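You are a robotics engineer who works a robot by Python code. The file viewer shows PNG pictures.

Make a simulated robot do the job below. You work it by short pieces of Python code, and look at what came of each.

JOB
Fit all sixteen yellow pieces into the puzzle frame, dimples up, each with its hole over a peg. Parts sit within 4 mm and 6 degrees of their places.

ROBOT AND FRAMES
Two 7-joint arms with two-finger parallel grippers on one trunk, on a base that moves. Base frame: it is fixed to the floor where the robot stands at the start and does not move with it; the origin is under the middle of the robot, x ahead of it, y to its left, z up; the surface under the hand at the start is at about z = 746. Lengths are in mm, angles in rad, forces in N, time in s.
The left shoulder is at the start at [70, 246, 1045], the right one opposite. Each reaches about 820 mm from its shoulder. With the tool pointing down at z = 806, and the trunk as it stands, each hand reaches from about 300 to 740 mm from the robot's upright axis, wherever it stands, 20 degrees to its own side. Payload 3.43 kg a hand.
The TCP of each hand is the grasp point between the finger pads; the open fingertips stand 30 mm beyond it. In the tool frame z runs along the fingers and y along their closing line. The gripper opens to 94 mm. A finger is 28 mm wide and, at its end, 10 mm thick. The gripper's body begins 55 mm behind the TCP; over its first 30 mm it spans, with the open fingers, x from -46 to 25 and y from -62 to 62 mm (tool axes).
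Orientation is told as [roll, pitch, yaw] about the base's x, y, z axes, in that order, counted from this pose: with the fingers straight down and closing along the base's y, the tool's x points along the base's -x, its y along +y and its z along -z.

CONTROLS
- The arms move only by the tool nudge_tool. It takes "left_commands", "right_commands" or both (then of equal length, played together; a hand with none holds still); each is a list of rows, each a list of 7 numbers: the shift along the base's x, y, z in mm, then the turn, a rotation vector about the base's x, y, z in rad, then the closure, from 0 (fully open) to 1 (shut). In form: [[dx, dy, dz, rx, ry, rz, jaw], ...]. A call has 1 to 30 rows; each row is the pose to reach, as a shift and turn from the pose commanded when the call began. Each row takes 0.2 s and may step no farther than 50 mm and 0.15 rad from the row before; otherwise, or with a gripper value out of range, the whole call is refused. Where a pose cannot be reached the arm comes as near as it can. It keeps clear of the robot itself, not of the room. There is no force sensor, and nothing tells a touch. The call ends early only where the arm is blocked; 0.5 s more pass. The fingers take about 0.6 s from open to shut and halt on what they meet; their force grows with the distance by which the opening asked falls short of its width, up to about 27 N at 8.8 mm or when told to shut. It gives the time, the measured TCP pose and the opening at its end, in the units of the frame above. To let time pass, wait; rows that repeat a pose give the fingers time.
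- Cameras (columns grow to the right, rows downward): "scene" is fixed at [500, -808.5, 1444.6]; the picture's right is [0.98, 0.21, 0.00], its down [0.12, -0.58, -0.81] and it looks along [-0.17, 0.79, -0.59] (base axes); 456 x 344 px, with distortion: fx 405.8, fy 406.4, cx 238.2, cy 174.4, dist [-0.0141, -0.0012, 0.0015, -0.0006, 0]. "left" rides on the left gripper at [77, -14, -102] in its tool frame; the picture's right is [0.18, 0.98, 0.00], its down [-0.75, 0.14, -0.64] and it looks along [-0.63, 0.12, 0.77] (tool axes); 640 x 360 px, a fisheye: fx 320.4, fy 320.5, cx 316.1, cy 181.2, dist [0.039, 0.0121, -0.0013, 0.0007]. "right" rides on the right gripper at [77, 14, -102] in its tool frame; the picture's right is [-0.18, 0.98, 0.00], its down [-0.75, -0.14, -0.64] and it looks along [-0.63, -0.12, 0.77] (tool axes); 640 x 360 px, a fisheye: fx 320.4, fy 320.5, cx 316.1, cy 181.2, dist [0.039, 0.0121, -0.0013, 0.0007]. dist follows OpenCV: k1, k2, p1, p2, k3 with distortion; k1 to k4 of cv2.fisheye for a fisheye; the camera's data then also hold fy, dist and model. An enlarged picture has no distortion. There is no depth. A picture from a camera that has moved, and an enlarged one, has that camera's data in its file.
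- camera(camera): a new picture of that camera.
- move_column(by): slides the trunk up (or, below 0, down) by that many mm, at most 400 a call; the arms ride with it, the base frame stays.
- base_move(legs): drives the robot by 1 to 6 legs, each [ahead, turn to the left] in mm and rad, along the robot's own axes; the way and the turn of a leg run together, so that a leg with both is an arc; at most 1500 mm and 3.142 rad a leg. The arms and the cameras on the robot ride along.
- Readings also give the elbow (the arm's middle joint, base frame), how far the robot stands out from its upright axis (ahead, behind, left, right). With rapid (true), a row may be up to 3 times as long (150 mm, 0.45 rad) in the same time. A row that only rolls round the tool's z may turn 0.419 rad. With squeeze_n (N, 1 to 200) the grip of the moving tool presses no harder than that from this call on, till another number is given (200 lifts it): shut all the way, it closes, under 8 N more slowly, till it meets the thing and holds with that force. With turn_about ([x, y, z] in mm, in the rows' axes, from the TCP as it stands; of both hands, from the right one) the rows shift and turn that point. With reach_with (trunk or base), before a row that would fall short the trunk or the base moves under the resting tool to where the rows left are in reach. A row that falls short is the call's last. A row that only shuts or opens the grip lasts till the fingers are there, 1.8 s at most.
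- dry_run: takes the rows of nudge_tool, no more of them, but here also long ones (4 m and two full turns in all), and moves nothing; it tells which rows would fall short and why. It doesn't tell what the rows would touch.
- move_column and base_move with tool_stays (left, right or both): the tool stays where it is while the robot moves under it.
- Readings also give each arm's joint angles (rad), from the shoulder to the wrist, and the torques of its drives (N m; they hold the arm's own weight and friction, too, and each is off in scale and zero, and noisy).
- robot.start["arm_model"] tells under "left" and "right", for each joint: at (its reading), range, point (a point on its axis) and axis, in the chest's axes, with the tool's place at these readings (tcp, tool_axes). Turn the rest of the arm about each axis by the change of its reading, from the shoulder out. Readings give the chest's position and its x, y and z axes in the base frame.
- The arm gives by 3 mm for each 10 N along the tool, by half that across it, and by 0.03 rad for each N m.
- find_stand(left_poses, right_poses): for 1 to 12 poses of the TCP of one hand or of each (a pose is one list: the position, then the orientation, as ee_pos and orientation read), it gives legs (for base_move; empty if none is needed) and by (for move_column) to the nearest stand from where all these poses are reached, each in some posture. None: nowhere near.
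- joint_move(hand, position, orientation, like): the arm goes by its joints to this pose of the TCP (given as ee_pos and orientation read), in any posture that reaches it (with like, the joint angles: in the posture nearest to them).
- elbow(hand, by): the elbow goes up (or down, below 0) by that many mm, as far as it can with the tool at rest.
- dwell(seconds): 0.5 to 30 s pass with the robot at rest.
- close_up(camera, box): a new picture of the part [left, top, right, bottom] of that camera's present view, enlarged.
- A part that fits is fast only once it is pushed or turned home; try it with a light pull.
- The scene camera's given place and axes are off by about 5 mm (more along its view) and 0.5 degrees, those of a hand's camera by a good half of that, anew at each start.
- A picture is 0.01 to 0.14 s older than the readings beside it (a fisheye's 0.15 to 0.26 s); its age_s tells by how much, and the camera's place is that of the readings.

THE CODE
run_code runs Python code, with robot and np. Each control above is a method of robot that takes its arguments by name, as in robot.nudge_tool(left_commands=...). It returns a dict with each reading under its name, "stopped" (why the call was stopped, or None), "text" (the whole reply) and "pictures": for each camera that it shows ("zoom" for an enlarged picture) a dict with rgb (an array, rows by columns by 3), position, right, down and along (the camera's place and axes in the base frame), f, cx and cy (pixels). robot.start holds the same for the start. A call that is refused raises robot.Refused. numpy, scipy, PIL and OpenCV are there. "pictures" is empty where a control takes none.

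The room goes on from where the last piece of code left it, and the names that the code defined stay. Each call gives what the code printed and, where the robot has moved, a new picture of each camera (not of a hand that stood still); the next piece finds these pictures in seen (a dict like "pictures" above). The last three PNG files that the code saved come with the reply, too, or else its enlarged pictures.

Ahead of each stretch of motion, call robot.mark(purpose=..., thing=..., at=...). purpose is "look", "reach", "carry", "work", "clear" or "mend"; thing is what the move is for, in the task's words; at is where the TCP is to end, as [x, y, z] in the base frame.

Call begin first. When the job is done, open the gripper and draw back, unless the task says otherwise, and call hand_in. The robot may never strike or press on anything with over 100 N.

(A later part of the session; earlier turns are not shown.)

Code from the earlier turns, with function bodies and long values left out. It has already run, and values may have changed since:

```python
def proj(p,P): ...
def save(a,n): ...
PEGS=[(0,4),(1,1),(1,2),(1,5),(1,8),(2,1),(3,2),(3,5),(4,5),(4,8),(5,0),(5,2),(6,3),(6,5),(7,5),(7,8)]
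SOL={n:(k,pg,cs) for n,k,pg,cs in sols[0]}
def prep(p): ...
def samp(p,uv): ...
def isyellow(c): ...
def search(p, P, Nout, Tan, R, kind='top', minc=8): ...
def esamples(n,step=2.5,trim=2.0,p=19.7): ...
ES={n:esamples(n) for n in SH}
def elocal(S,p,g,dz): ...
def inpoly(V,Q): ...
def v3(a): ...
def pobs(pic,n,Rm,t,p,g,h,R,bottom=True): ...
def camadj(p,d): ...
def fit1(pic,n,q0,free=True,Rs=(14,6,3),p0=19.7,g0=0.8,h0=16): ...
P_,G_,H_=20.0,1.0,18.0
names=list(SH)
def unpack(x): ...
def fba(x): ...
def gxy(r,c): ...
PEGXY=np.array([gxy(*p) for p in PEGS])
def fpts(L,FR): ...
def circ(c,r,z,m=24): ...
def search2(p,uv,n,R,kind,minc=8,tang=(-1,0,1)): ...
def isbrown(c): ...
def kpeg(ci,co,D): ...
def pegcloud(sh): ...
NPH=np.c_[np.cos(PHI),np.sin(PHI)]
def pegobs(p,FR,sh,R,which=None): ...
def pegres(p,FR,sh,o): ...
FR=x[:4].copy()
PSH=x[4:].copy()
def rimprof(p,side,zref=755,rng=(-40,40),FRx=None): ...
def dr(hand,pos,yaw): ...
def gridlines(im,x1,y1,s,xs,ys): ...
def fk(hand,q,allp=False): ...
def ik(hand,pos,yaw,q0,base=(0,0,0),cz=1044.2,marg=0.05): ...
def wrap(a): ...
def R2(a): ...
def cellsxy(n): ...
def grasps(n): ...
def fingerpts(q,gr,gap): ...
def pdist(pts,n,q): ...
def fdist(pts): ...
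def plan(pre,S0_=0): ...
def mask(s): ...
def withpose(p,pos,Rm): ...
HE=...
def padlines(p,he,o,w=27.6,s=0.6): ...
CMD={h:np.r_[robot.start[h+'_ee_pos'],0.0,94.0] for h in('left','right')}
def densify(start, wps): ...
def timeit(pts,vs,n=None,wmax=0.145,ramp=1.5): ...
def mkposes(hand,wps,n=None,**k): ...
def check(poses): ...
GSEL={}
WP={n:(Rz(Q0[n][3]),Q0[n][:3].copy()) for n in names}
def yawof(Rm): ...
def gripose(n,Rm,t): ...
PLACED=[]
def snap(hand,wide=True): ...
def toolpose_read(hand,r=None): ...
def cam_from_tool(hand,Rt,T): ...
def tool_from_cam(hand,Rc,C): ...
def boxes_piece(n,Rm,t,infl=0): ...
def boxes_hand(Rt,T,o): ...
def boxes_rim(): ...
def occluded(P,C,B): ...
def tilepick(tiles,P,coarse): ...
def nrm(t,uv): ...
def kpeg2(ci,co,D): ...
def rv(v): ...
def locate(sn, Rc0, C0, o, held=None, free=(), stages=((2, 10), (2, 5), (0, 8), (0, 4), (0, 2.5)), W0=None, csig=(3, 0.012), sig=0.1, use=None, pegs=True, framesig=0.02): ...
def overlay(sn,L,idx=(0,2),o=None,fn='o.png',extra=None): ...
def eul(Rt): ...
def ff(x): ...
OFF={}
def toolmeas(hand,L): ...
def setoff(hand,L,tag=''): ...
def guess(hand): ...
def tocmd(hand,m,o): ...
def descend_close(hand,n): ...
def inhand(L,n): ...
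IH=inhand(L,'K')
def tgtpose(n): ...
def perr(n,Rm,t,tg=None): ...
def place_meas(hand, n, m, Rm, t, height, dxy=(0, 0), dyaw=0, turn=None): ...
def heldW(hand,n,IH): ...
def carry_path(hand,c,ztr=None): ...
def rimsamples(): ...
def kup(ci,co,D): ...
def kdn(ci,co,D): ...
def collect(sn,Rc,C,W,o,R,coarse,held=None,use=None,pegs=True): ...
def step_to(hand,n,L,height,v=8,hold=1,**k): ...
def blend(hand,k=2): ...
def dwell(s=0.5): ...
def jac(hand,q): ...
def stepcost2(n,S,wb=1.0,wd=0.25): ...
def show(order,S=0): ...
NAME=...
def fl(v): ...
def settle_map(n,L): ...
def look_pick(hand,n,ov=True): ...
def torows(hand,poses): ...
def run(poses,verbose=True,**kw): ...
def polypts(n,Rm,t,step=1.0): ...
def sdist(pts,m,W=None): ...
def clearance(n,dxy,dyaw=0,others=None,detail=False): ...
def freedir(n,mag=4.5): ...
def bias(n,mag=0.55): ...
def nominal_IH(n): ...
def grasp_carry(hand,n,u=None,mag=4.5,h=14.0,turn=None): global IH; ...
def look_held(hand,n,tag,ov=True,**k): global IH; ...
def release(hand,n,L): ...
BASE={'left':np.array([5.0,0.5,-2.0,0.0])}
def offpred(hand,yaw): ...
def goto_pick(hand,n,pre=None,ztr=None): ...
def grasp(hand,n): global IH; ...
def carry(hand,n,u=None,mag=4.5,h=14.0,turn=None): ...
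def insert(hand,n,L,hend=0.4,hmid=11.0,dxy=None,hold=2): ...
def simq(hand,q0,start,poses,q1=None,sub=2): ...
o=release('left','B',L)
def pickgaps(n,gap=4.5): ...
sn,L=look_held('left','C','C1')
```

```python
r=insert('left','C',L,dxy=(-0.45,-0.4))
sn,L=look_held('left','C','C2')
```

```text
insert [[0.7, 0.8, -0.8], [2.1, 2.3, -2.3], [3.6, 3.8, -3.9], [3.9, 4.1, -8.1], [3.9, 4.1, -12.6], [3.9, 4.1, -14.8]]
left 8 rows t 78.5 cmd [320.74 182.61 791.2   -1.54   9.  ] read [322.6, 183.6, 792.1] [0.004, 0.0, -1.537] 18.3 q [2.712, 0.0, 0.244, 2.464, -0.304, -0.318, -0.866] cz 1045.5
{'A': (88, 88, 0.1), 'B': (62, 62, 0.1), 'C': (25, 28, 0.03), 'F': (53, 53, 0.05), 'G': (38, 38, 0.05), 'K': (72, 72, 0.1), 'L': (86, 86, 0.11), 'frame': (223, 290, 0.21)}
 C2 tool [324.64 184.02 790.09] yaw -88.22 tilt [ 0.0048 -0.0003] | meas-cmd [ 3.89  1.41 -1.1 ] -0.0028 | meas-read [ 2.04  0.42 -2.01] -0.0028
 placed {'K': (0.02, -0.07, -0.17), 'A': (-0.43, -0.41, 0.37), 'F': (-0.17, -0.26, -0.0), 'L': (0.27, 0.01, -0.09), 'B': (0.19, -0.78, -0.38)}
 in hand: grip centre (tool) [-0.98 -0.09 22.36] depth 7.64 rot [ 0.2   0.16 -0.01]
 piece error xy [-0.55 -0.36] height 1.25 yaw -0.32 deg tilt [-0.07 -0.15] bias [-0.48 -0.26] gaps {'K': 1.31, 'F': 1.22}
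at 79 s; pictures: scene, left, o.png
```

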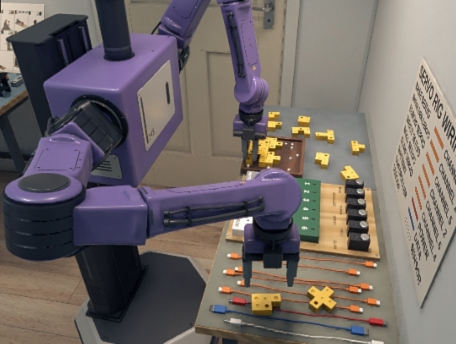

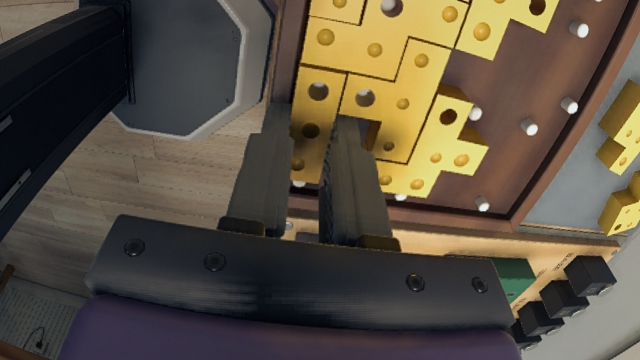

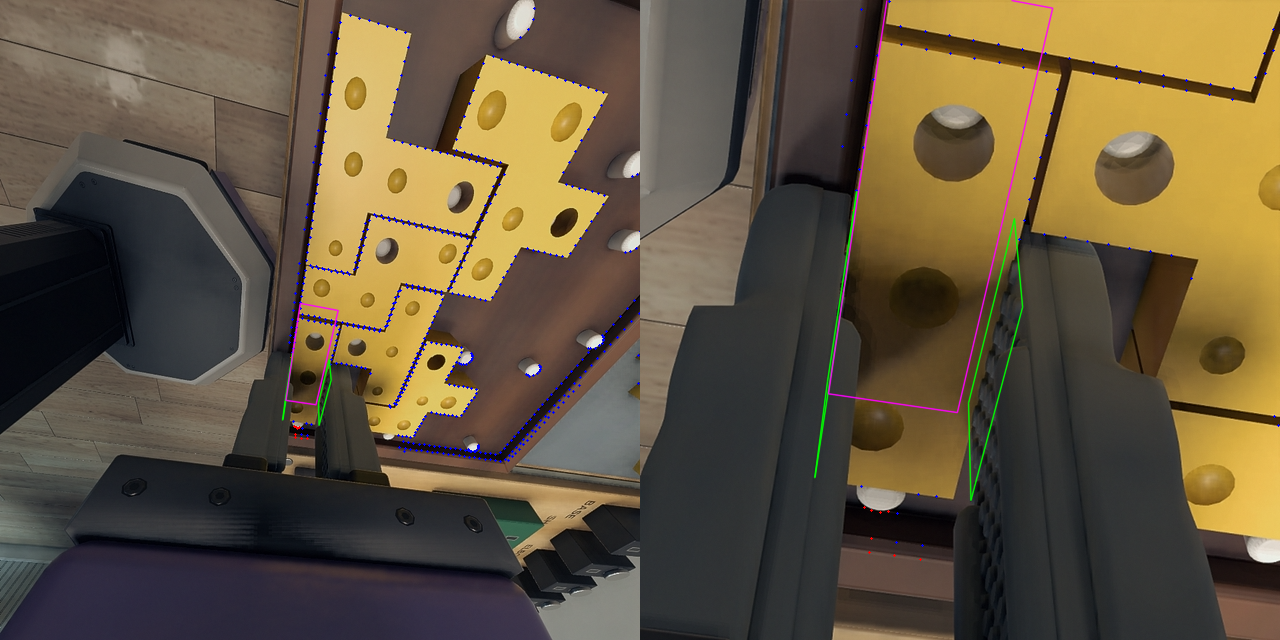

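```python
BASE['left']=np.array([4.5,0.6,-1.55,0.0])
print(gripose('D',*WP['D']))
o=release('left','C',L)
r=goto_pick('left','D',o)
sn,L,ok=look_pick('left','D'); print(GSEL['D'],pickgaps('D'))
```

```text
[632.17303456 330.16463706 778.65668637   0.06955475]
left 17 rows t 82.6 cmd [628.37 329.61 799.21   0.07  68.  ] read [629.4, 330.5, 799.3] [0.0, -0.005, 0.07] 67.2 q [2.049, 0.091, -0.133, 1.07, 0.403, -1.145, 0.188] cz 1045.5
{'D': (95, 95, 0.1), 'E': (110, 110, 0.06), 'G': (52, 52, 0.07), 'H': (76, 76, 0.08), 'J': (13, 13, 0.11)}
 Dpick tool [632.43 330.69 797.58] yaw 3.96 tilt [ 0.0009 -0.0035] | meas-cmd [ 4.06  1.07 -1.63] -0.0004 | meas-read [ 3.03  0.19 -1.72] -0.0008
 piece moved [ 0.15  0.02 -0.  ] -0.04
{'k': 0, 'c': array([ -6., -20.]), 'w': 59.0, 'ov': 17.5, 'off': 11.0, 'u': -6.0, 'offy': 0.0, 'pick': 0, 'place': 128, 'y1': 0.06955475299139113, 'y2': -1.5340433445299997, 'cost': 0.3171799048760695, 'drop': False} {}
at 83 s; pictures: scene, left, o.png
```

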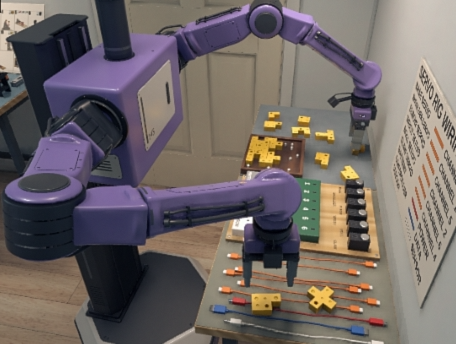

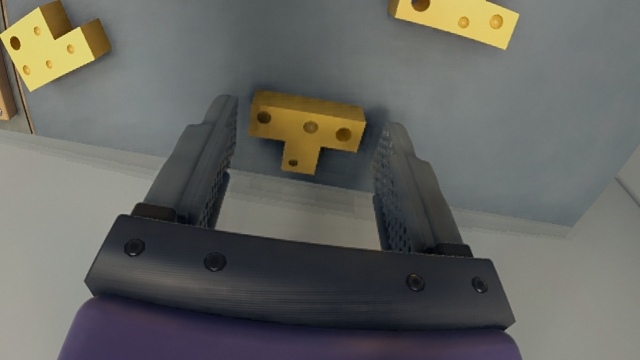

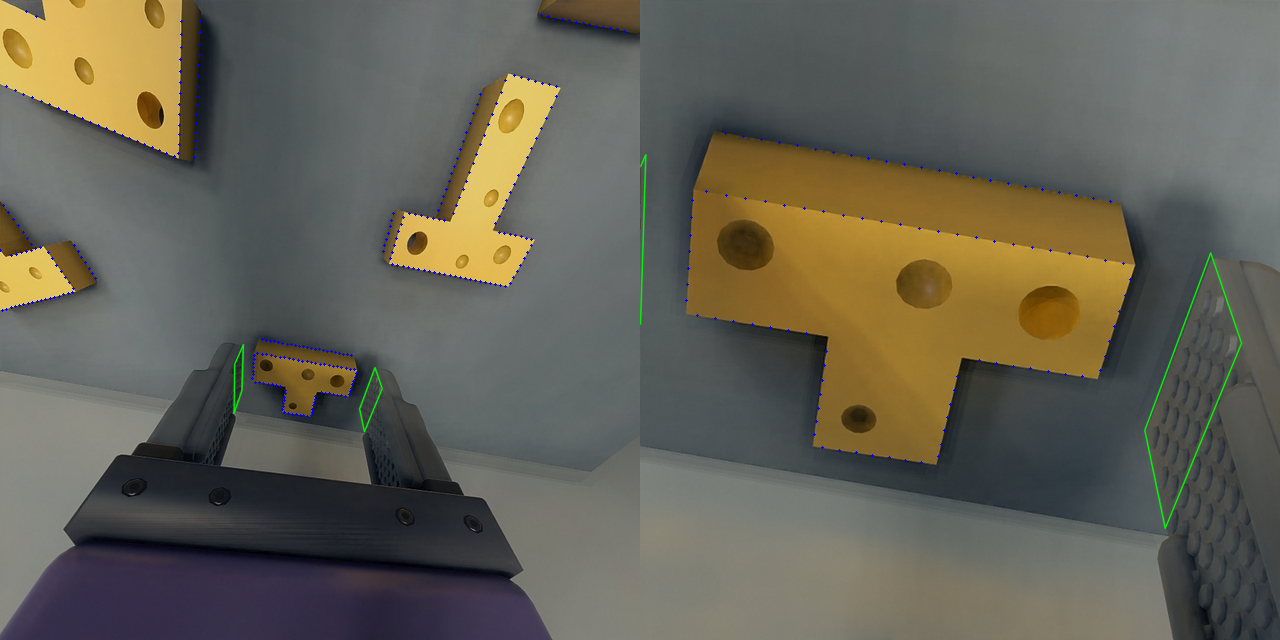

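```python
def bestpose(n,fixed=None,rng=1.5):
    from scipy.optimize import minimize
    best=None
    for dx in np.arange(-rng,rng+.01,0.1):
        d=np.array([dx,0]); d=R2(FR[3])@(d+fixed); c=clearance(n,d)
        if best is None or c>best[0]: best=(c,dx)
    return best
print(bestpose('D',np.array([0,3.0])))
def carry(hand,n,u=None,mag=4.5,h=14.0,turn=None,b=None):
    m=CMD[hand][:4]+OFF[hand]; W=heldW(hand,n,IH)
    if turn is None: turn=GSEL[n]['y2']-GSEL[n]['y1']
    if u is None: c_,a_,u=freedir(n,mag); print(' free side',a_,'clearance %.1f'%c_); assert c_>2.5 or h>20
    b=bias(n) if b is None else np.array(b); mt=place_meas(hand,n,m,*W[n],h,dxy=b+u*mag,turn=turn)
    OFF[hand]=offpred(hand,mt[3]); c=tocmd(hand,mt,CMD[hand][4])
    a=CMD[hand].copy(); ztr=max(c[2]+(32-h),c[2]+14); up=a.copy(); up[2]=ztr
    ov=c.copy(); ov[:2]+=u*mag*1.6; ov[2]=ztr
    p=np.vstack([mkposes(hand,[(up,20,20),(ov,45,6),(c,10,0)]),c,c])
    t=check({hand:p})
    if not t.startswith('every'): print(t); raise RuntimeError('reach')
    robot.mark(purpose='carry',thing=NAME[n],at=fl(mt[:3]-np.r_[u*mag,h]))
    return run({hand:p})
UY=R2(FR[3])@[0,1.];UX=R2(FR[3])@[1.,0]
grasp('left','D'); r=carry('left','D',u=UY,h=22,b=(-0.1,0))
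sn,L=look_held('left','D','D1')
```

```text
(1.3846288570176881, -0.09999999999999876)
 grip 58.1 of 59.0
left 18 rows t 87.9 cmd [335.68 319.29 813.85  -1.53  49.  ] read [337.0, 319.3, 815.0] [-0.002, -0.007, -1.536] 58.1 q [2.85, 0.319, -0.215, 2.414, -0.452, -0.501, -1.176] cz 1045.4
{'A': (51, 51, 0.06), 'D': (40, 79, 0.04), 'E': (82, 82, 0.07), 'G': (68, 68, 0.06), 'I': (33, 33, 0.06), 'J': (109, 109, 0.1), 'K': (29, 29, 0.03), 'L': (23, 23, 0.07), 'N': (74, 74, 0.13), 'frame': (55, 90, 0.23)}
 D1 tool [341.06 321.07 811.85] yaw -88.02 tilt [-0.0017 -0.0045] | meas-cmd [ 5.38  1.78 -2.  ] -0.0021 | meas-read [ 4.06  1.77 -3.15] -0.0002
 placed {'K': (-0.05, -0.08, -0.15), 'A': (-0.47, -0.41, 0.33), 'L': (0.2, -0.03, -0.1)}
 in hand: grip centre (tool) [ 0.23 -0.41 22.59] depth 7.41 rot [ 0.19  0.32 -0.28]
 piece error xy [0.13 5.11] height 22.76 yaw 0.15 deg tilt [ 0.29 -0.05] bias [-0.36  0.42] gaps {'A': 1.95, 'L': 0.84}
at 88 s; pictures: scene, left, o.png
```

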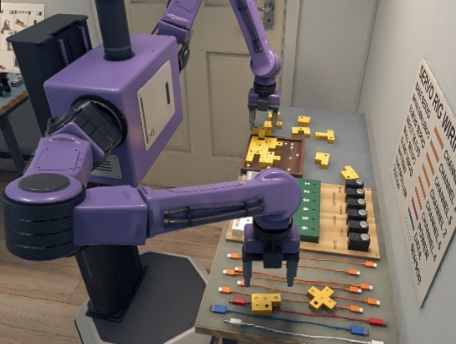

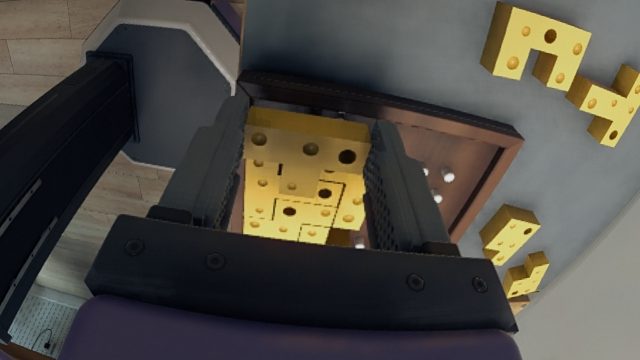

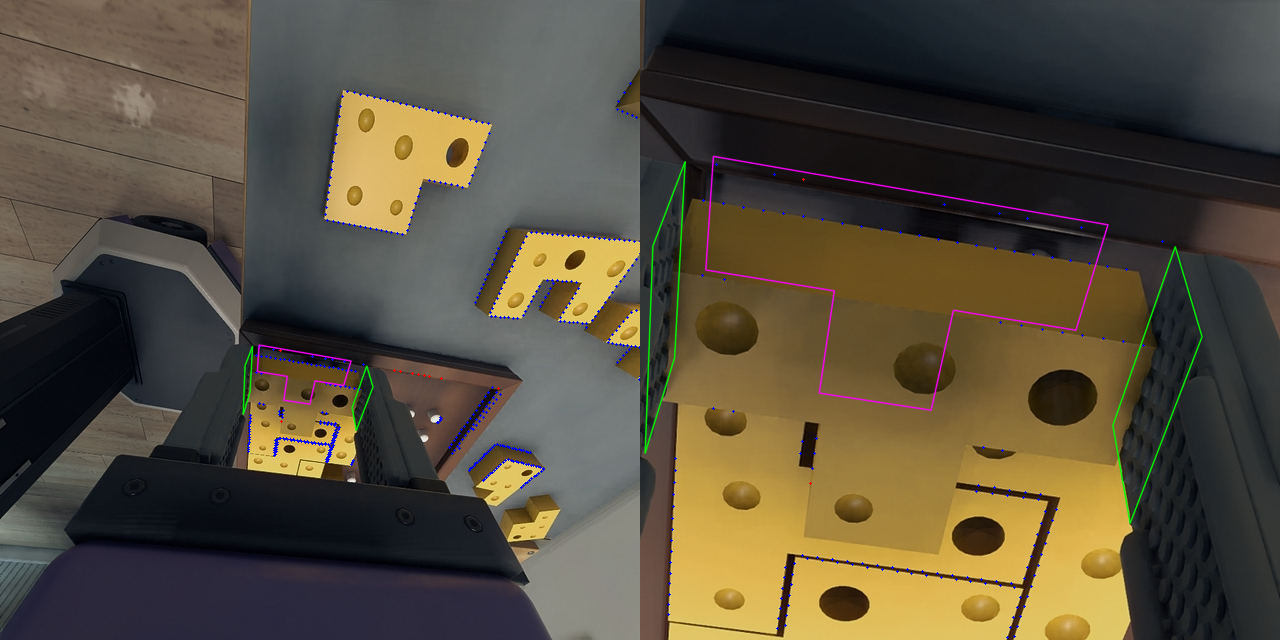

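```python
for n in names:
    S_=ES[n][ES[n][:,6]>=0]; a=np.arange(12)*np.pi/6; d=np.c_[np.cos(a),np.sin(a)]
    ES[n]=np.vstack([S_,np.c_[(4.35*d-d*0.475)/20,-d[:,1],d[:,0],-d,np.full(12,-1)]])
def kheld(ci,co,D): return isyellow(ci)
def _collect0(sn,Rc,C,W,o,R,coarse,held=None,use=None,pegs=True):
    tiles=[withpose(t,C,Rc) for t in sn['tiles']]; hand=sn['hand']
    Bh=boxes_hand(*tool_from_cam(hand,Rc,C),o) if hand in HE else []
    Bp={n:boxes_piece(n,*W[n],infl=(0.7 if n==held else 0)) for n in W}; Br=boxes_rim()
    obs={};cnt={}
    for n in (W if use is None else use):
        Rm,t=W[n]; S=ES[n]; parts=[]
        if np.linalg.norm(t-C)>330 and hand in HE: continue
        near=[b for m in W if m!=n and (np.linalg.norm(W[m][1]-t)<130 or m==held) for b in Bp[m]]+boxes_piece(n,Rm,t)+Br+Bh
        tot=0
        for dz,kind in((0,'top'),(-H_,'bot')):
            if kind=='bot' and n in PLACED and n!=held: continue
            L=elocal(S,P_,0.95,dz); P=L@Rm.T+t; No=v3(S[:,4:6])@Rm.T;Ta=v3(S[:,2:4])@Rm.T
            Pt=P+(Rm[:,2]*0.15 if kind=='top' else No*0.7+Rm[:,2]*0.2)
            vis=~occluded(Pt,C,near)
            if kind=='bot':
                v=C-P; vis&=(np.sum(v*No,1)/np.linalg.norm(v,axis=1)>0.12)&(S[:,6]>=0)
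            b=tilepick(tiles,P,coarse); b[~vis]=-1; tot+=(b>=0).sum()
            for i in set(b)-{-1}:
                s=b==i; ok,uv,nn=search(tiles[i],P[s],No[s],Ta[s],R,kheld if (n==held and not coarse) else kind,minc=6 if n==held else 8)
                parts.append(np.c_[L[s][ok],nrm(tiles[i],uv[ok]),nn[ok],np.full(ok.sum(),tiles[i]['f']*(1 if kind=='top' else 0.6))])
        cnt[n]=tot
        if parts and sum(map(len,parts)): obs[n]=np.vstack(parts)
    if pegs:
        cl=pegcloud(PSH); parts=[]; allB=[b for m in W for b in Bp[m] if np.linalg.norm(W[m][1][:2]-FR[:2])<180]+Bh+Br; tot=0
        covered={SOL[n][1] for n in PLACED}
        for k,c in enumerate(PEGXY):
            if PEGS[k] in covered: continue
            L=cl+np.r_[c,0]; X=fpts(L,FR); b=tilepick(tiles,X[-1:],coarse)[0]
            if b<0: continue
            uv=proj(tiles[b],X); j=(uv@NPH.T).argmax(0)
            vis=(cl[j,2]>0.1)&~occluded(X[j],C,allB); tot+=vis.sum()
            ok,m=search2(tiles[b],uv[j],NPH,R,kpeg2); ok&=vis
            parts.append(np.c_[L[j][ok],nrm(tiles[b],m[ok]),NPH[ok],np.full(ok.sum(),tiles[b]['f']*0.8)])
        cnt['frame']=tot
        if parts and sum(map(len,parts)): obs['frame']=np.vstack(parts)
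    return obs,cnt
sn,L=look_held('left','D','D1b')
```

```text
{'A': (62, 62, 0.06), 'D': (88, 91, 0.08), 'E': (94, 94, 0.08), 'G': (80, 80, 0.06), 'I': (33, 33, 0.06), 'J': (121, 121, 0.09), 'K': (41, 41, 0.06), 'L': (23, 23, 0.03), 'N': (86, 86, 0.12), 'frame': (57, 90, 0.2)}
 D1b tool [341.03 321.1  811.87] yaw -88.02 tilt [-0.0016 -0.0046] | meas-cmd [ 5.35  1.81 -1.98] -0.0023 | meas-read [ 4.03  1.8  -3.13] -0.0003
 placed {'K': (-0.09, -0.07, -0.16), 'A': (-0.5, -0.4, 0.31), 'L': (0.17, -0.04, -0.11)}
 in hand: grip centre (tool) [ 0.29 -0.19 22.49] depth 7.51 rot [ 0.42  0.35 -0.13]
 piece error xy [0.22 5.2 ] height 22.87 yaw 0.00 deg tilt [ 0.52 -0.07] bias [-0.36  0.42] gaps {'A': 2.01, 'L': 0.78}
at 88 s; pictures: o.png
```

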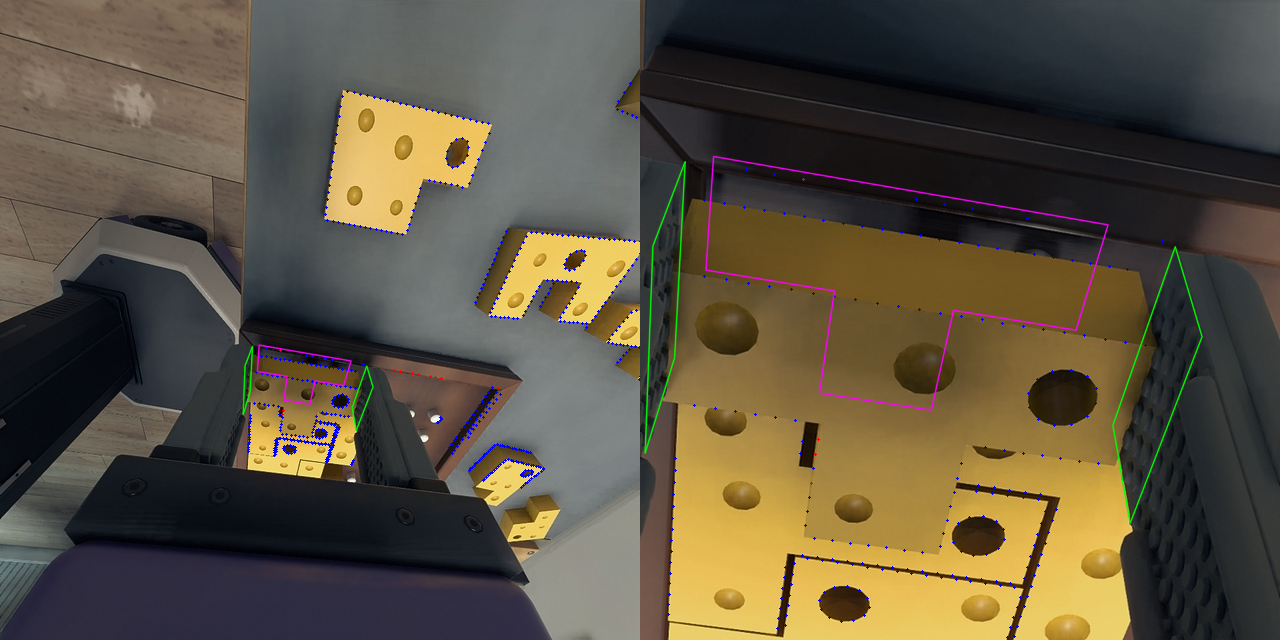

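```python
def insert2(hand,n,L,entry,dxy,hend=0.3,hentry=19.0,hmid=11.0,dyaw=0,hold=2):
    m,_=toolmeas(hand,L); f=lambda h,b:tocmd(hand,place_meas(hand,n,m,*L['W'][n],h,dxy=np.array(b,float),dyaw=dyaw),CMD[hand][4])
    p=mkposes(hand,[(f(hentry,entry),3.0,0.5),(f(hmid,dxy),3.2,1.0),(f(hend,dxy),4.5,0)],ramp=0.8)
    print(' insert',np.round(p[:,:3]-CMD[hand][:3],1).tolist())
    return run({hand:np.vstack([p]+[p[-1]]*hold)})
c_,dx=bestpose('D',np.array([0,3.5])); print(c_,dx)
r=insert2('left','D',L,UX*dx+UY*3.5,UX*dx+UY*0.2)
sn,L=look_held('left','D','D2')
```

```text
1.3883971899025909 -0.19999999999999885
 insert [[-0.1, -0.4, -0.9], [-0.5, -1.5, -3.4], [-0.5, -2.7, -6.3], [-0.5, -3.9, -9.3], [-0.4, -5.0, -12.5], [-0.4, -5.0, -17.0], [-0.4, -5.0, -21.1], [-0.4, -5.0, -22.6]]
left 10 rows t 90.0 cmd [335.25 314.28 791.28  -1.53  49.  ] read [335.6, 314.3, 791.9] [-0.002, -0.007, -1.536] 58.1 q [2.752, 0.297, -0.195, 2.407, -0.49, -0.398, -1.168] cz 1045.4
{'A': (43, 49, 0.13), 'D': (68, 68, 0.1), 'E': (48, 48, 0.05), 'G': (63, 64, 0.22), 'I': (5, 5, 0.1), 'J': (121, 121, 0.09), 'L': (22, 22, 0.04), 'N': (86, 86, 0.09), 'frame': (57, 97, 0.3)}
 D2 tool [339.96 315.28 789.45] yaw -87.97 tilt [ 0.0002 -0.0044] | meas-cmd [ 4.71  1.   -1.83] -0.0013 | meas-read [ 4.36  0.98 -2.45] 0.0006
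 placed {'A': (-0.55, -0.38, 0.31), 'L': (0.11, -0.02, -0.1)}
 in hand: grip centre (tool) [ 0.42 -0.24 22.31] depth 7.69 rot [ 0.27  0.61 -0.24]
 piece error xy [-0.76 -0.39] height 0.57 yaw 0.16 deg tilt [ 0.27 -0.35] bias [-0.36  0.42] gaps {'A': 0.92, 'L': 0.64}
at 90 s; pictures: scene, left, o.png
```

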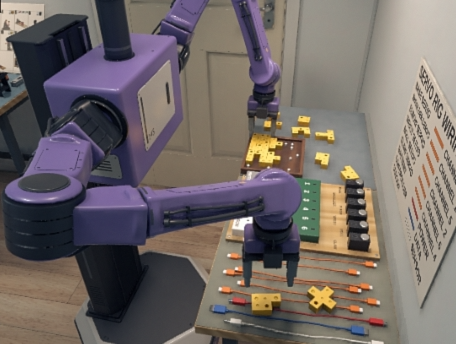

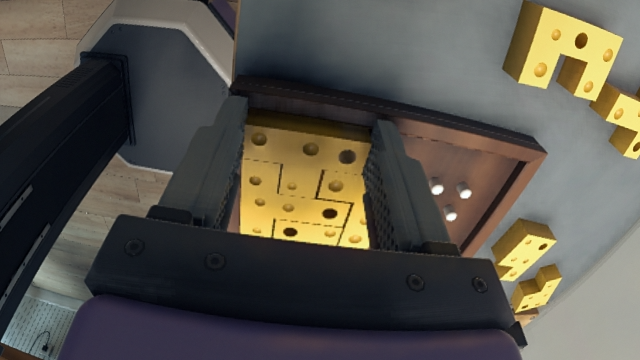

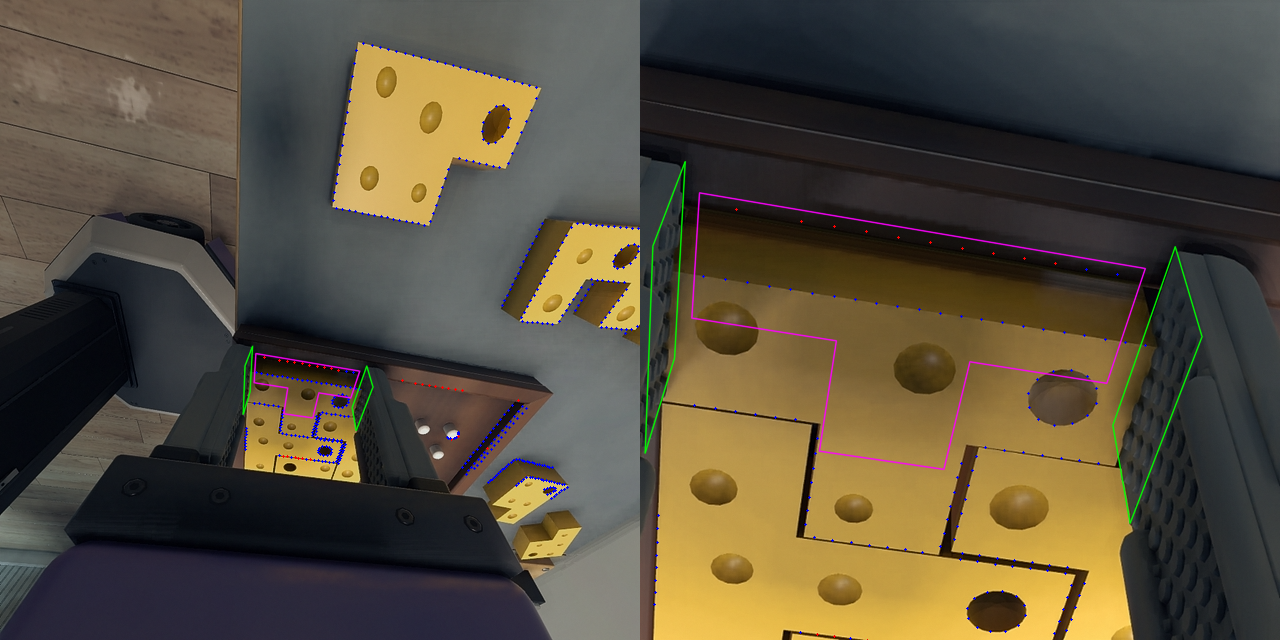

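```python
o=release('left','D',L)
r=goto_pick('left','I',o)
sn,L,ok=look_pick('left','I'); print(GSEL['I'],pickgaps('I'))
```

```text
left 27 rows t 96.4 cmd [460.2  470.86 799.21   1.55  48.  ] read [461.3, 471.3, 798.2] [0.002, 0.002, 1.552] 47.6 q [2.307, 0.093, -0.585, 1.71, 0.784, -0.864, 0.871] cz 1045.2
{'E': (92, 92, 0.07), 'I': (78, 87, 0.1), 'J': (103, 107, 0.11), 'M': (98, 98, 0.06), 'N': (98, 107, 0.11)}
 Ipick tool [464.55 470.97 796.88] yaw 88.88 tilt [0.0039 0.0022] | meas-cmd [ 4.35  0.11 -2.33] -0.0004 | meas-read [ 3.25 -0.33 -1.32] -0.0008
 piece moved [-0.06  0.01 -0.  ] 0.02
{'k': 1, 'c': array([ 10., -10.]), 'w': 39.0, 'ov': 28.0, 'off': 0.0, 'u': -10.0, 'offy': 0.0, 'pick': 0, 'place': 53376, 'y1': 1.5516542406490563, 'y2': 0.03675298226489687, 'cost': 0.07942036114569767, 'drop': False} {}
at 96 s; pictures: scene, left, o.png
```

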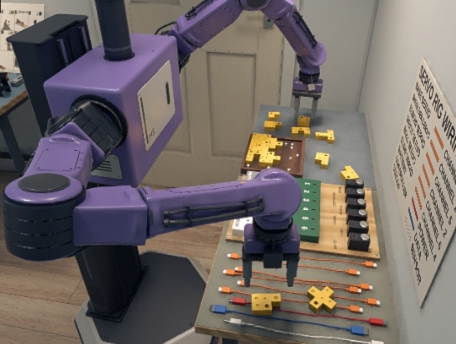

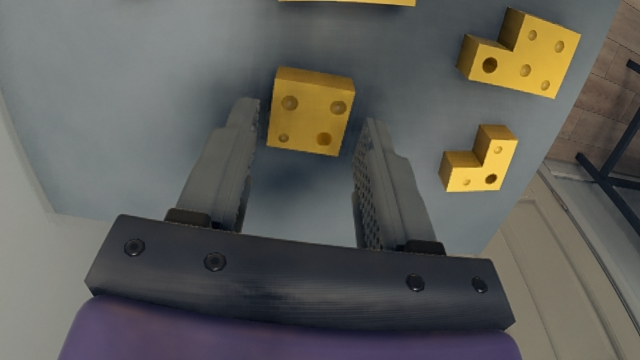

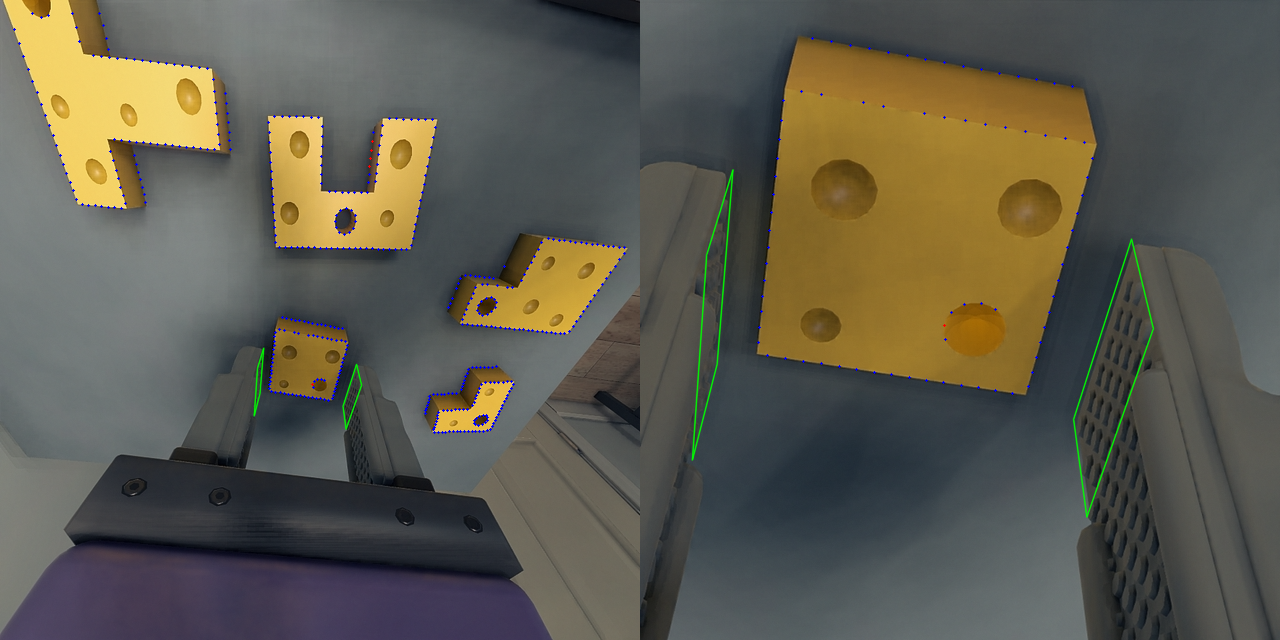

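```python
grasp('left','I'); r=carry('left','I',u=(UX+UY)/np.sqrt(2))
sn,L=look_held('left','I','I1')
```

```text
grip 38.4 of 39.0
left 18 rows t 101.7 cmd [432.05 266.56 805.85   0.04  29.  ] read [433.9, 266.1, 808.0] [0.005, -0.002, 0.039] 38.4 q [2.585, -0.08, -0.093, 2.089, 0.38, -0.592, -0.047] cz 1045.0
{'A': (79, 79, 0.28), 'B': (98, 98, 0.12), 'C': (17, 17, 0.04), 'D': (84, 84, 0.1), 'F': (84, 84, 0.14), 'G': (12, 12, 0.08), 'I': (58, 59, 0.04), 'J': (138, 138, 0.06), 'K': (69, 69, 0.24), 'L': (98, 98, 0.18), 'M': (29, 29, 0.07), 'N': (107, 107, 0.1), 'frame': (178, 229, 0.19)}
 I1 tool [437.08 266.63 804.91] yaw 2.14 tilt [ 0.0067 -0.0031] | meas-cmd [ 5.03  0.07 -0.94] 0.0005 | meas-read [ 3.18  0.53 -3.09] -0.0017
 placed {'K': (-0.07, -0.12, -0.03), 'A': (-0.52, -0.42, 0.42), 'F': (-0.27, -0.31, 0.01), 'L': (0.18, 0.03, -0.03), 'B': (0.1, -0.81, -0.34), 'C': (-0.11, -0.7, -0.25), 'D': (-0.7, -0.52, 0.19)}
 in hand: grip centre (tool) [-0.12 -0.05 23.71] depth 6.29 rot [ 0.2  -0.13 -0.11]
 piece error xy [4.95 3.37] height 14.70 yaw 0.14 deg tilt [-0.3  -0.19] bias [0.37 0.4 ] gaps {}
at 102 s; pictures: scene, left, o.png
```

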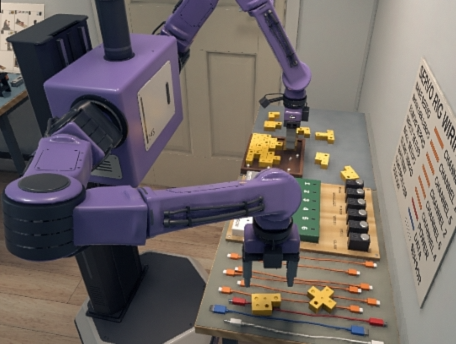

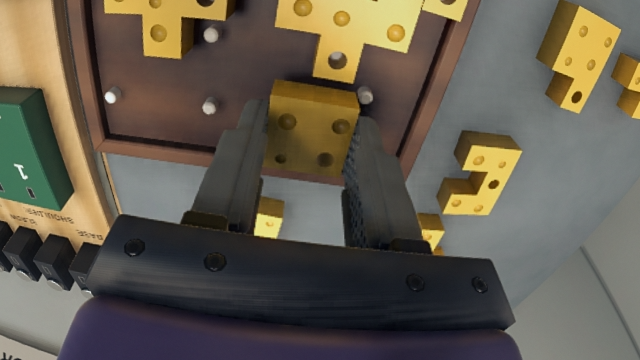

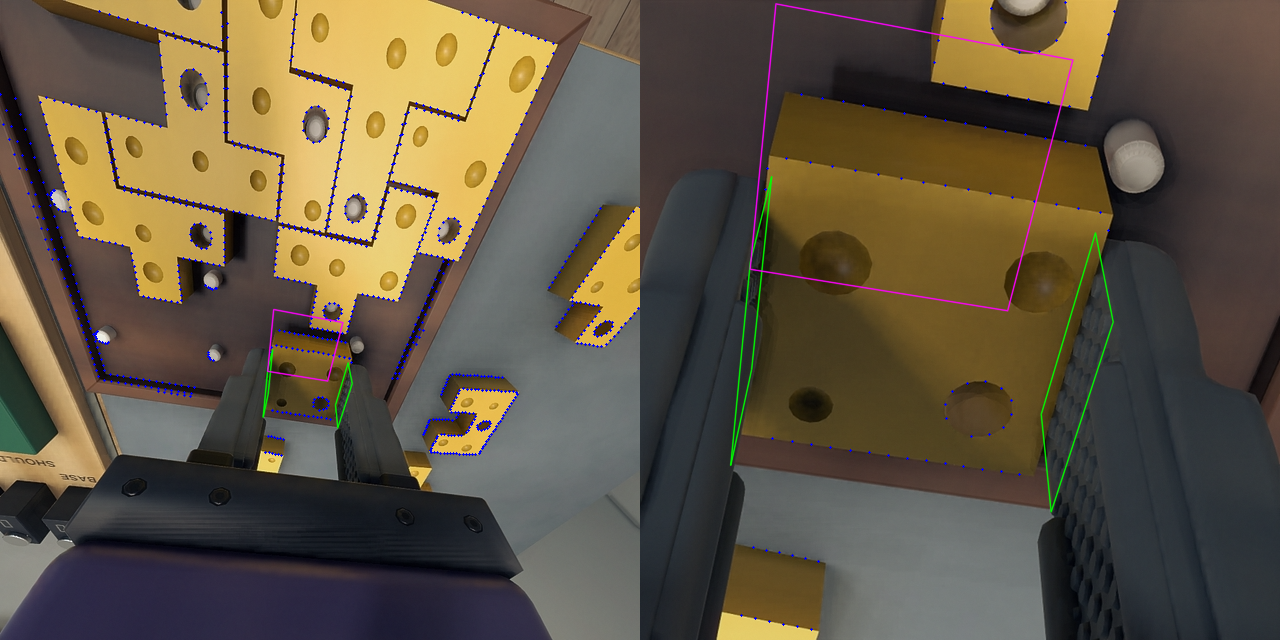

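```python
r=insert('left','I',L,dxy=(0.5,0.4))
sn,L=look_held('left','I','I2')
```

```text
insert [[-0.7, -0.5, -0.6], [-2.5, -1.7, -2.1], [-4.2, -2.8, -3.7], [-4.4, -3.0, -8.1], [-4.4, -3.0, -12.5], [-4.4, -3.0, -14.3]]
left 8 rows t 103.4 cmd [427.61 263.6  791.55   0.03  29.  ] read [429.2, 263.2, 792.7] [0.005, -0.002, 0.039] 38.4 q [2.552, -0.077, -0.084, 2.1, 0.375, -0.541, -0.061] cz 1045.0
{'A': (84, 84, 0.24), 'B': (98, 98, 0.09), 'C': (25, 25, 0.04), 'D': (84, 84, 0.1), 'F': (84, 84, 0.13), 'G': (7, 7, 0.07), 'I': (44, 51, 0.06), 'J': (137, 137, 0.07), 'K': (71, 71, 0.22), 'L': (91, 91, 0.14), 'M': (12, 12, 0.13), 'N': (101, 101, 0.12), 'frame': (212, 242, 0.2)}
 I2 tool [431.71 264.05 790.5 ] yaw 2.18 tilt [ 0.0064 -0.0025] | meas-cmd [ 4.1   0.46 -1.05] 0.0038 | meas-read [ 2.51  0.85 -2.2 ] -0.0009
 placed {'K': (-0.09, -0.14, -0.01), 'A': (-0.55, -0.43, 0.41), 'F': (-0.29, -0.32, 0.0), 'L': (0.16, 0.03, -0.03), 'B': (0.09, -0.82, -0.33), 'C': (-0.11, -0.76, -0.22), 'D': (-0.72, -0.55, 0.19)}
 in hand: grip centre (tool) [-0.11 -0.05 23.68] depth 6.32 rot [ 0.19 -0.09 -0.09]
 piece error xy [-0.47  0.78] height 0.32 yaw 0.17 deg tilt [-0.23 -0.18] bias [0.37 0.4 ] gaps {'L': 0.34}
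at 103 s; pictures: scene, left, o.png
```

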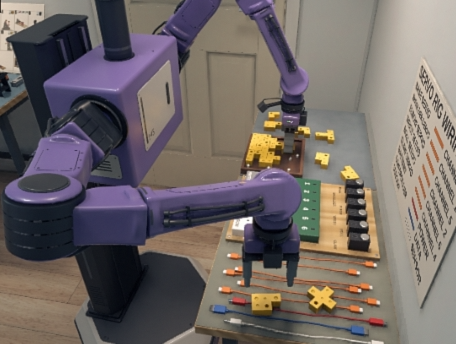

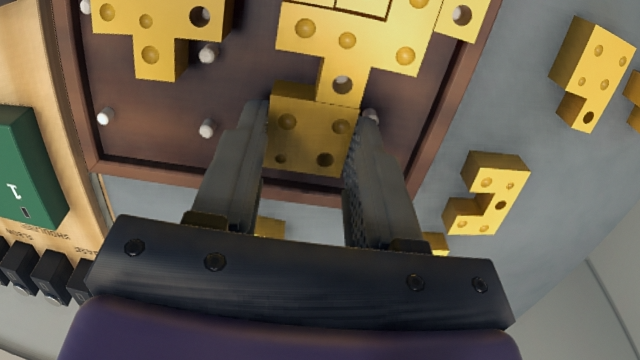

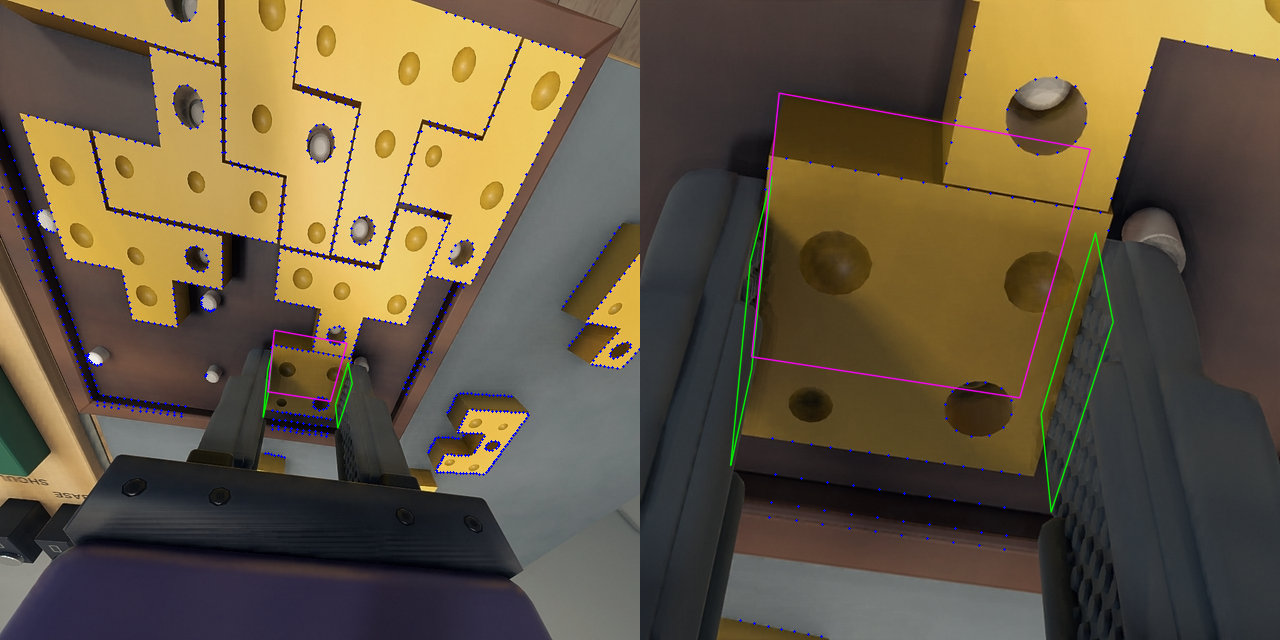

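```python
def ease(hand,n,L,dxy,h=None,extra=0.55,dyaw=0):
    e=perr(n,*L['W'][n]); d=np.array(dxy)-e[:2]; d=d+np.where(np.abs(d)>0.35,np.sign(d)*extra,0)
    r=run({hand:step_to(hand,n,L,e[2] if h is None else h,v=4,hold=2,dxy=e[:2]+d,dyaw=dyaw)})
    return r
ease('left','I',L,(0.5,0.5),h=0.45)
sn,L=look_held('left','I','I3',ov=False); save(np.zeros((8,8,3),np.uint8),'n.png')
```

```text
step [ 1.516 -0.275  0.133 -0.003]
left 3 rows t 104.1 cmd [429.12 263.32 791.68   0.03  29.  ] read [430.3, 264.3, 792.1] [0.005, 0.003, 0.031] 38.4 q [2.546, -0.075, -0.084, 2.091, 0.372, -0.55, -0.065] cz 1045.0
{'A': (80, 80, 0.24), 'B': (98, 98, 0.1), 'C': (21, 21, 0.03), 'D': (84, 84, 0.11), 'F': (84, 84, 0.13), 'G': (8, 8, 0.06), 'I': (44, 51, 0.05), 'J': (137, 137, 0.06), 'K': (70, 70, 0.21), 'L': (98, 98, 0.14), 'M': (11, 11, 0.13), 'N': (100, 100, 0.12), 'frame': (210, 244, 0.19)}
 I3 tool [433.08 264.16 790.45] yaw 1.69 tilt [0.0056 0.0001] | meas-cmd [ 3.96  0.84 -1.23] -0.0019 | meas-read [ 2.78 -0.14 -1.65] -0.0015
 placed {'K': (-0.09, -0.14, -0.0), 'A': (-0.55, -0.44, 0.43), 'F': (-0.29, -0.32, 0.01), 'L': (0.16, 0.02, -0.03), 'B': (0.08, -0.82, -0.33), 'C': (-0.11, -0.77, -0.22), 'D': (-0.73, -0.55, 0.19)}
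 in hand: grip centre (tool) [-0.1  -0.05 23.67] depth 6.33 rot [ 0.23 -0.15 -0.12]
 piece error xy [0.8  0.83] height 0.28 yaw -0.30 deg tilt [-0.14 -0.09] bias [0.37 0.4 ] gaps {'L': 1.68}
at 104 s; pictures: scene, n.png
```

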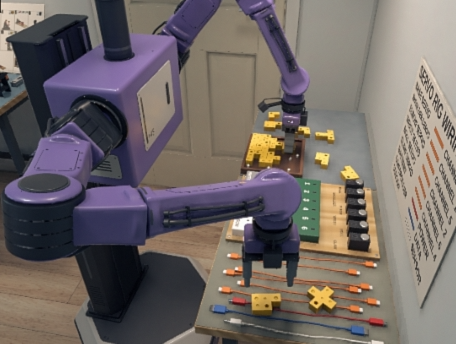

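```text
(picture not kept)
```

```python
o=release('left','I',L)
r=goto_pick('left','M',o)
sn,L,ok=look_pick('left','M'); print(GSEL['M'],pickgaps('M'))
```

```text
left 16 rows t 108.2 cmd [349.04 496.73 799.21  -1.37  48.  ] read [350.0, 496.6, 799.0] [0.001, 0.003, -1.365] 47.4 q [2.829, 0.586, -0.592, 2.037, -0.36, -0.649, -1.513] cz 1046.0
{'M': (70, 85, 0.06), 'N': (24, 40, 0.04)}
 Mpick tool [353.83 497.78 796.8 ] yaw -78.39 tilt [ 0.0014 -0.0004] | meas-cmd [ 4.79  1.05 -2.41] 0.0011 | meas-read [ 3.83  1.18 -2.2 ] -0.0031
 piece moved [0.01 0.04 0.  ] -0.02
{'k': 3, 'c': array([10.,  6.]), 'w': 39.0, 'ov': 17.5, 'off': 12.666666666666666, 'u': -6.0, 'offy': 3.333333333333332, 'pick': 0, 'place': 33280, 'y1': -1.3691973339945118, 'y2': 1.6075493090597934, 'cost': 0.4191706654860486, 'drop': False} {}
at 108 s; pictures: scene, left, o.png
```

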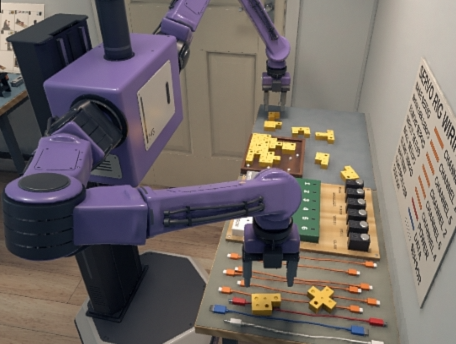

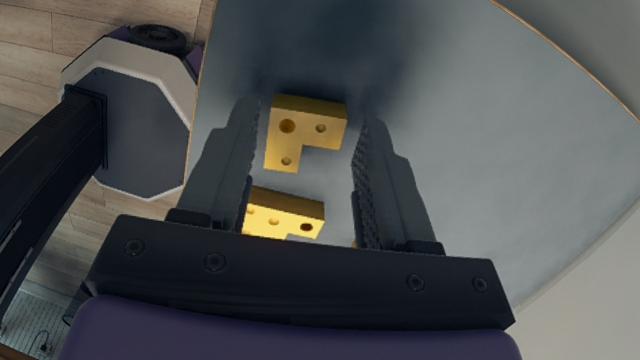

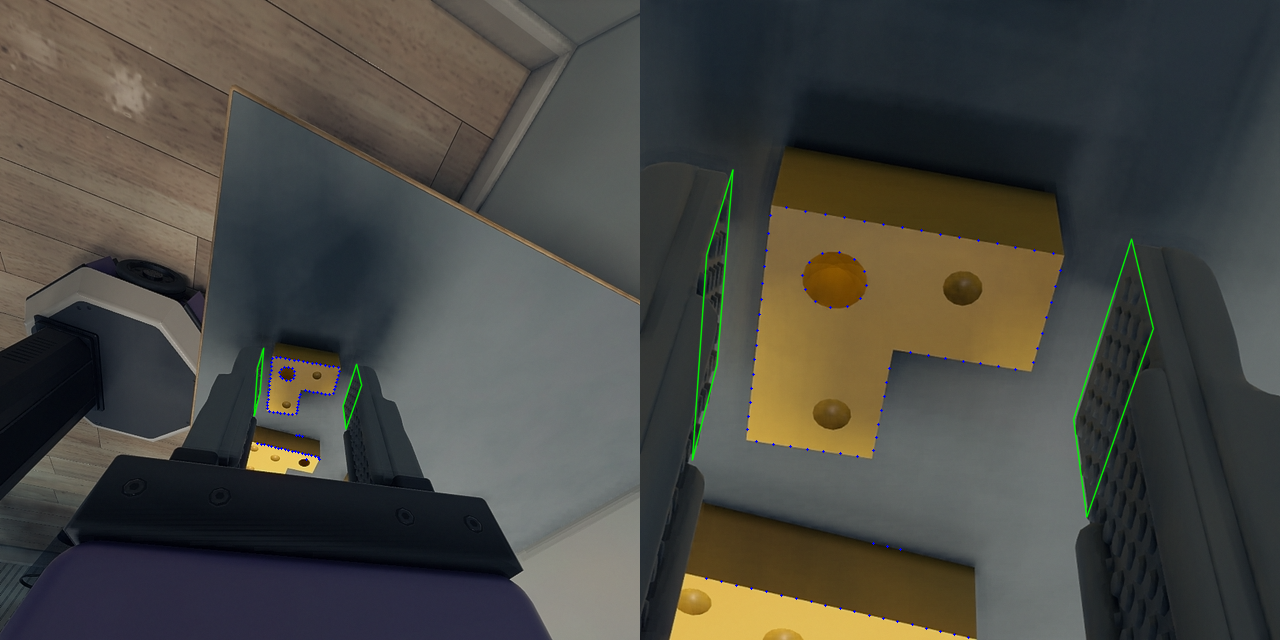

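```python
grasp('left','M'); r=carry('left','M')
sn,L=look_held('left','M','M1')
```

```text
grip 38.2 of 39.0
 free side 330 clearance 4.0
left 28 rows t 116.2 cmd [453.72 226.28 805.85   1.61  29.  ] read [455.4, 227.0, 808.2] [0.002, 0.0, 1.604] 38.2 q [2.541, -0.188, -0.04, 1.997, 0.504, -0.66, 1.564] cz 1046.6
{'A': (71, 71, 0.07), 'B': (97, 98, 0.08), 'C': (72, 72, 0.1), 'D': (13, 13, 0.14), 'F': (84, 84, 0.04), 'G': (102, 109, 0.08), 'H': (75, 75, 0.04), 'I': (32, 32, 0.05), 'K': (84, 84, 0.08), 'L': (12, 12, 0.1), 'M': (58, 61, 0.05), 'frame': (71, 141, 0.61)}
 M1 tool [459.16 225.79 804.54] yaw 91.85 tilt [ 0.0016 -0.0015] | meas-cmd [ 5.44 -0.49 -1.31] -0.0045 | meas-read [ 3.76 -1.21 -3.66] -0.0010
 placed {'K': (-0.16, -0.1, -0.04), 'A': (-0.6, -0.39, 0.4), 'F': (-0.36, -0.26, 0.03), 'B': (0.0, -0.73, -0.28), 'C': (-0.08, -0.73, -0.16), 'I': (0.67, 1.01, -0.22)}
 in hand: grip centre (tool) [-0.66  0.03 23.2 ] depth 6.80 rot [ 0.13  0.07 -0.21]
 piece error xy [ 5.36 -1.71] height 14.85 yaw -0.04 deg tilt [-0.04 -0.02] bias [0.54 0.09] gaps {'I': 3.81}
at 116 s; pictures: scene, left, o.png
```

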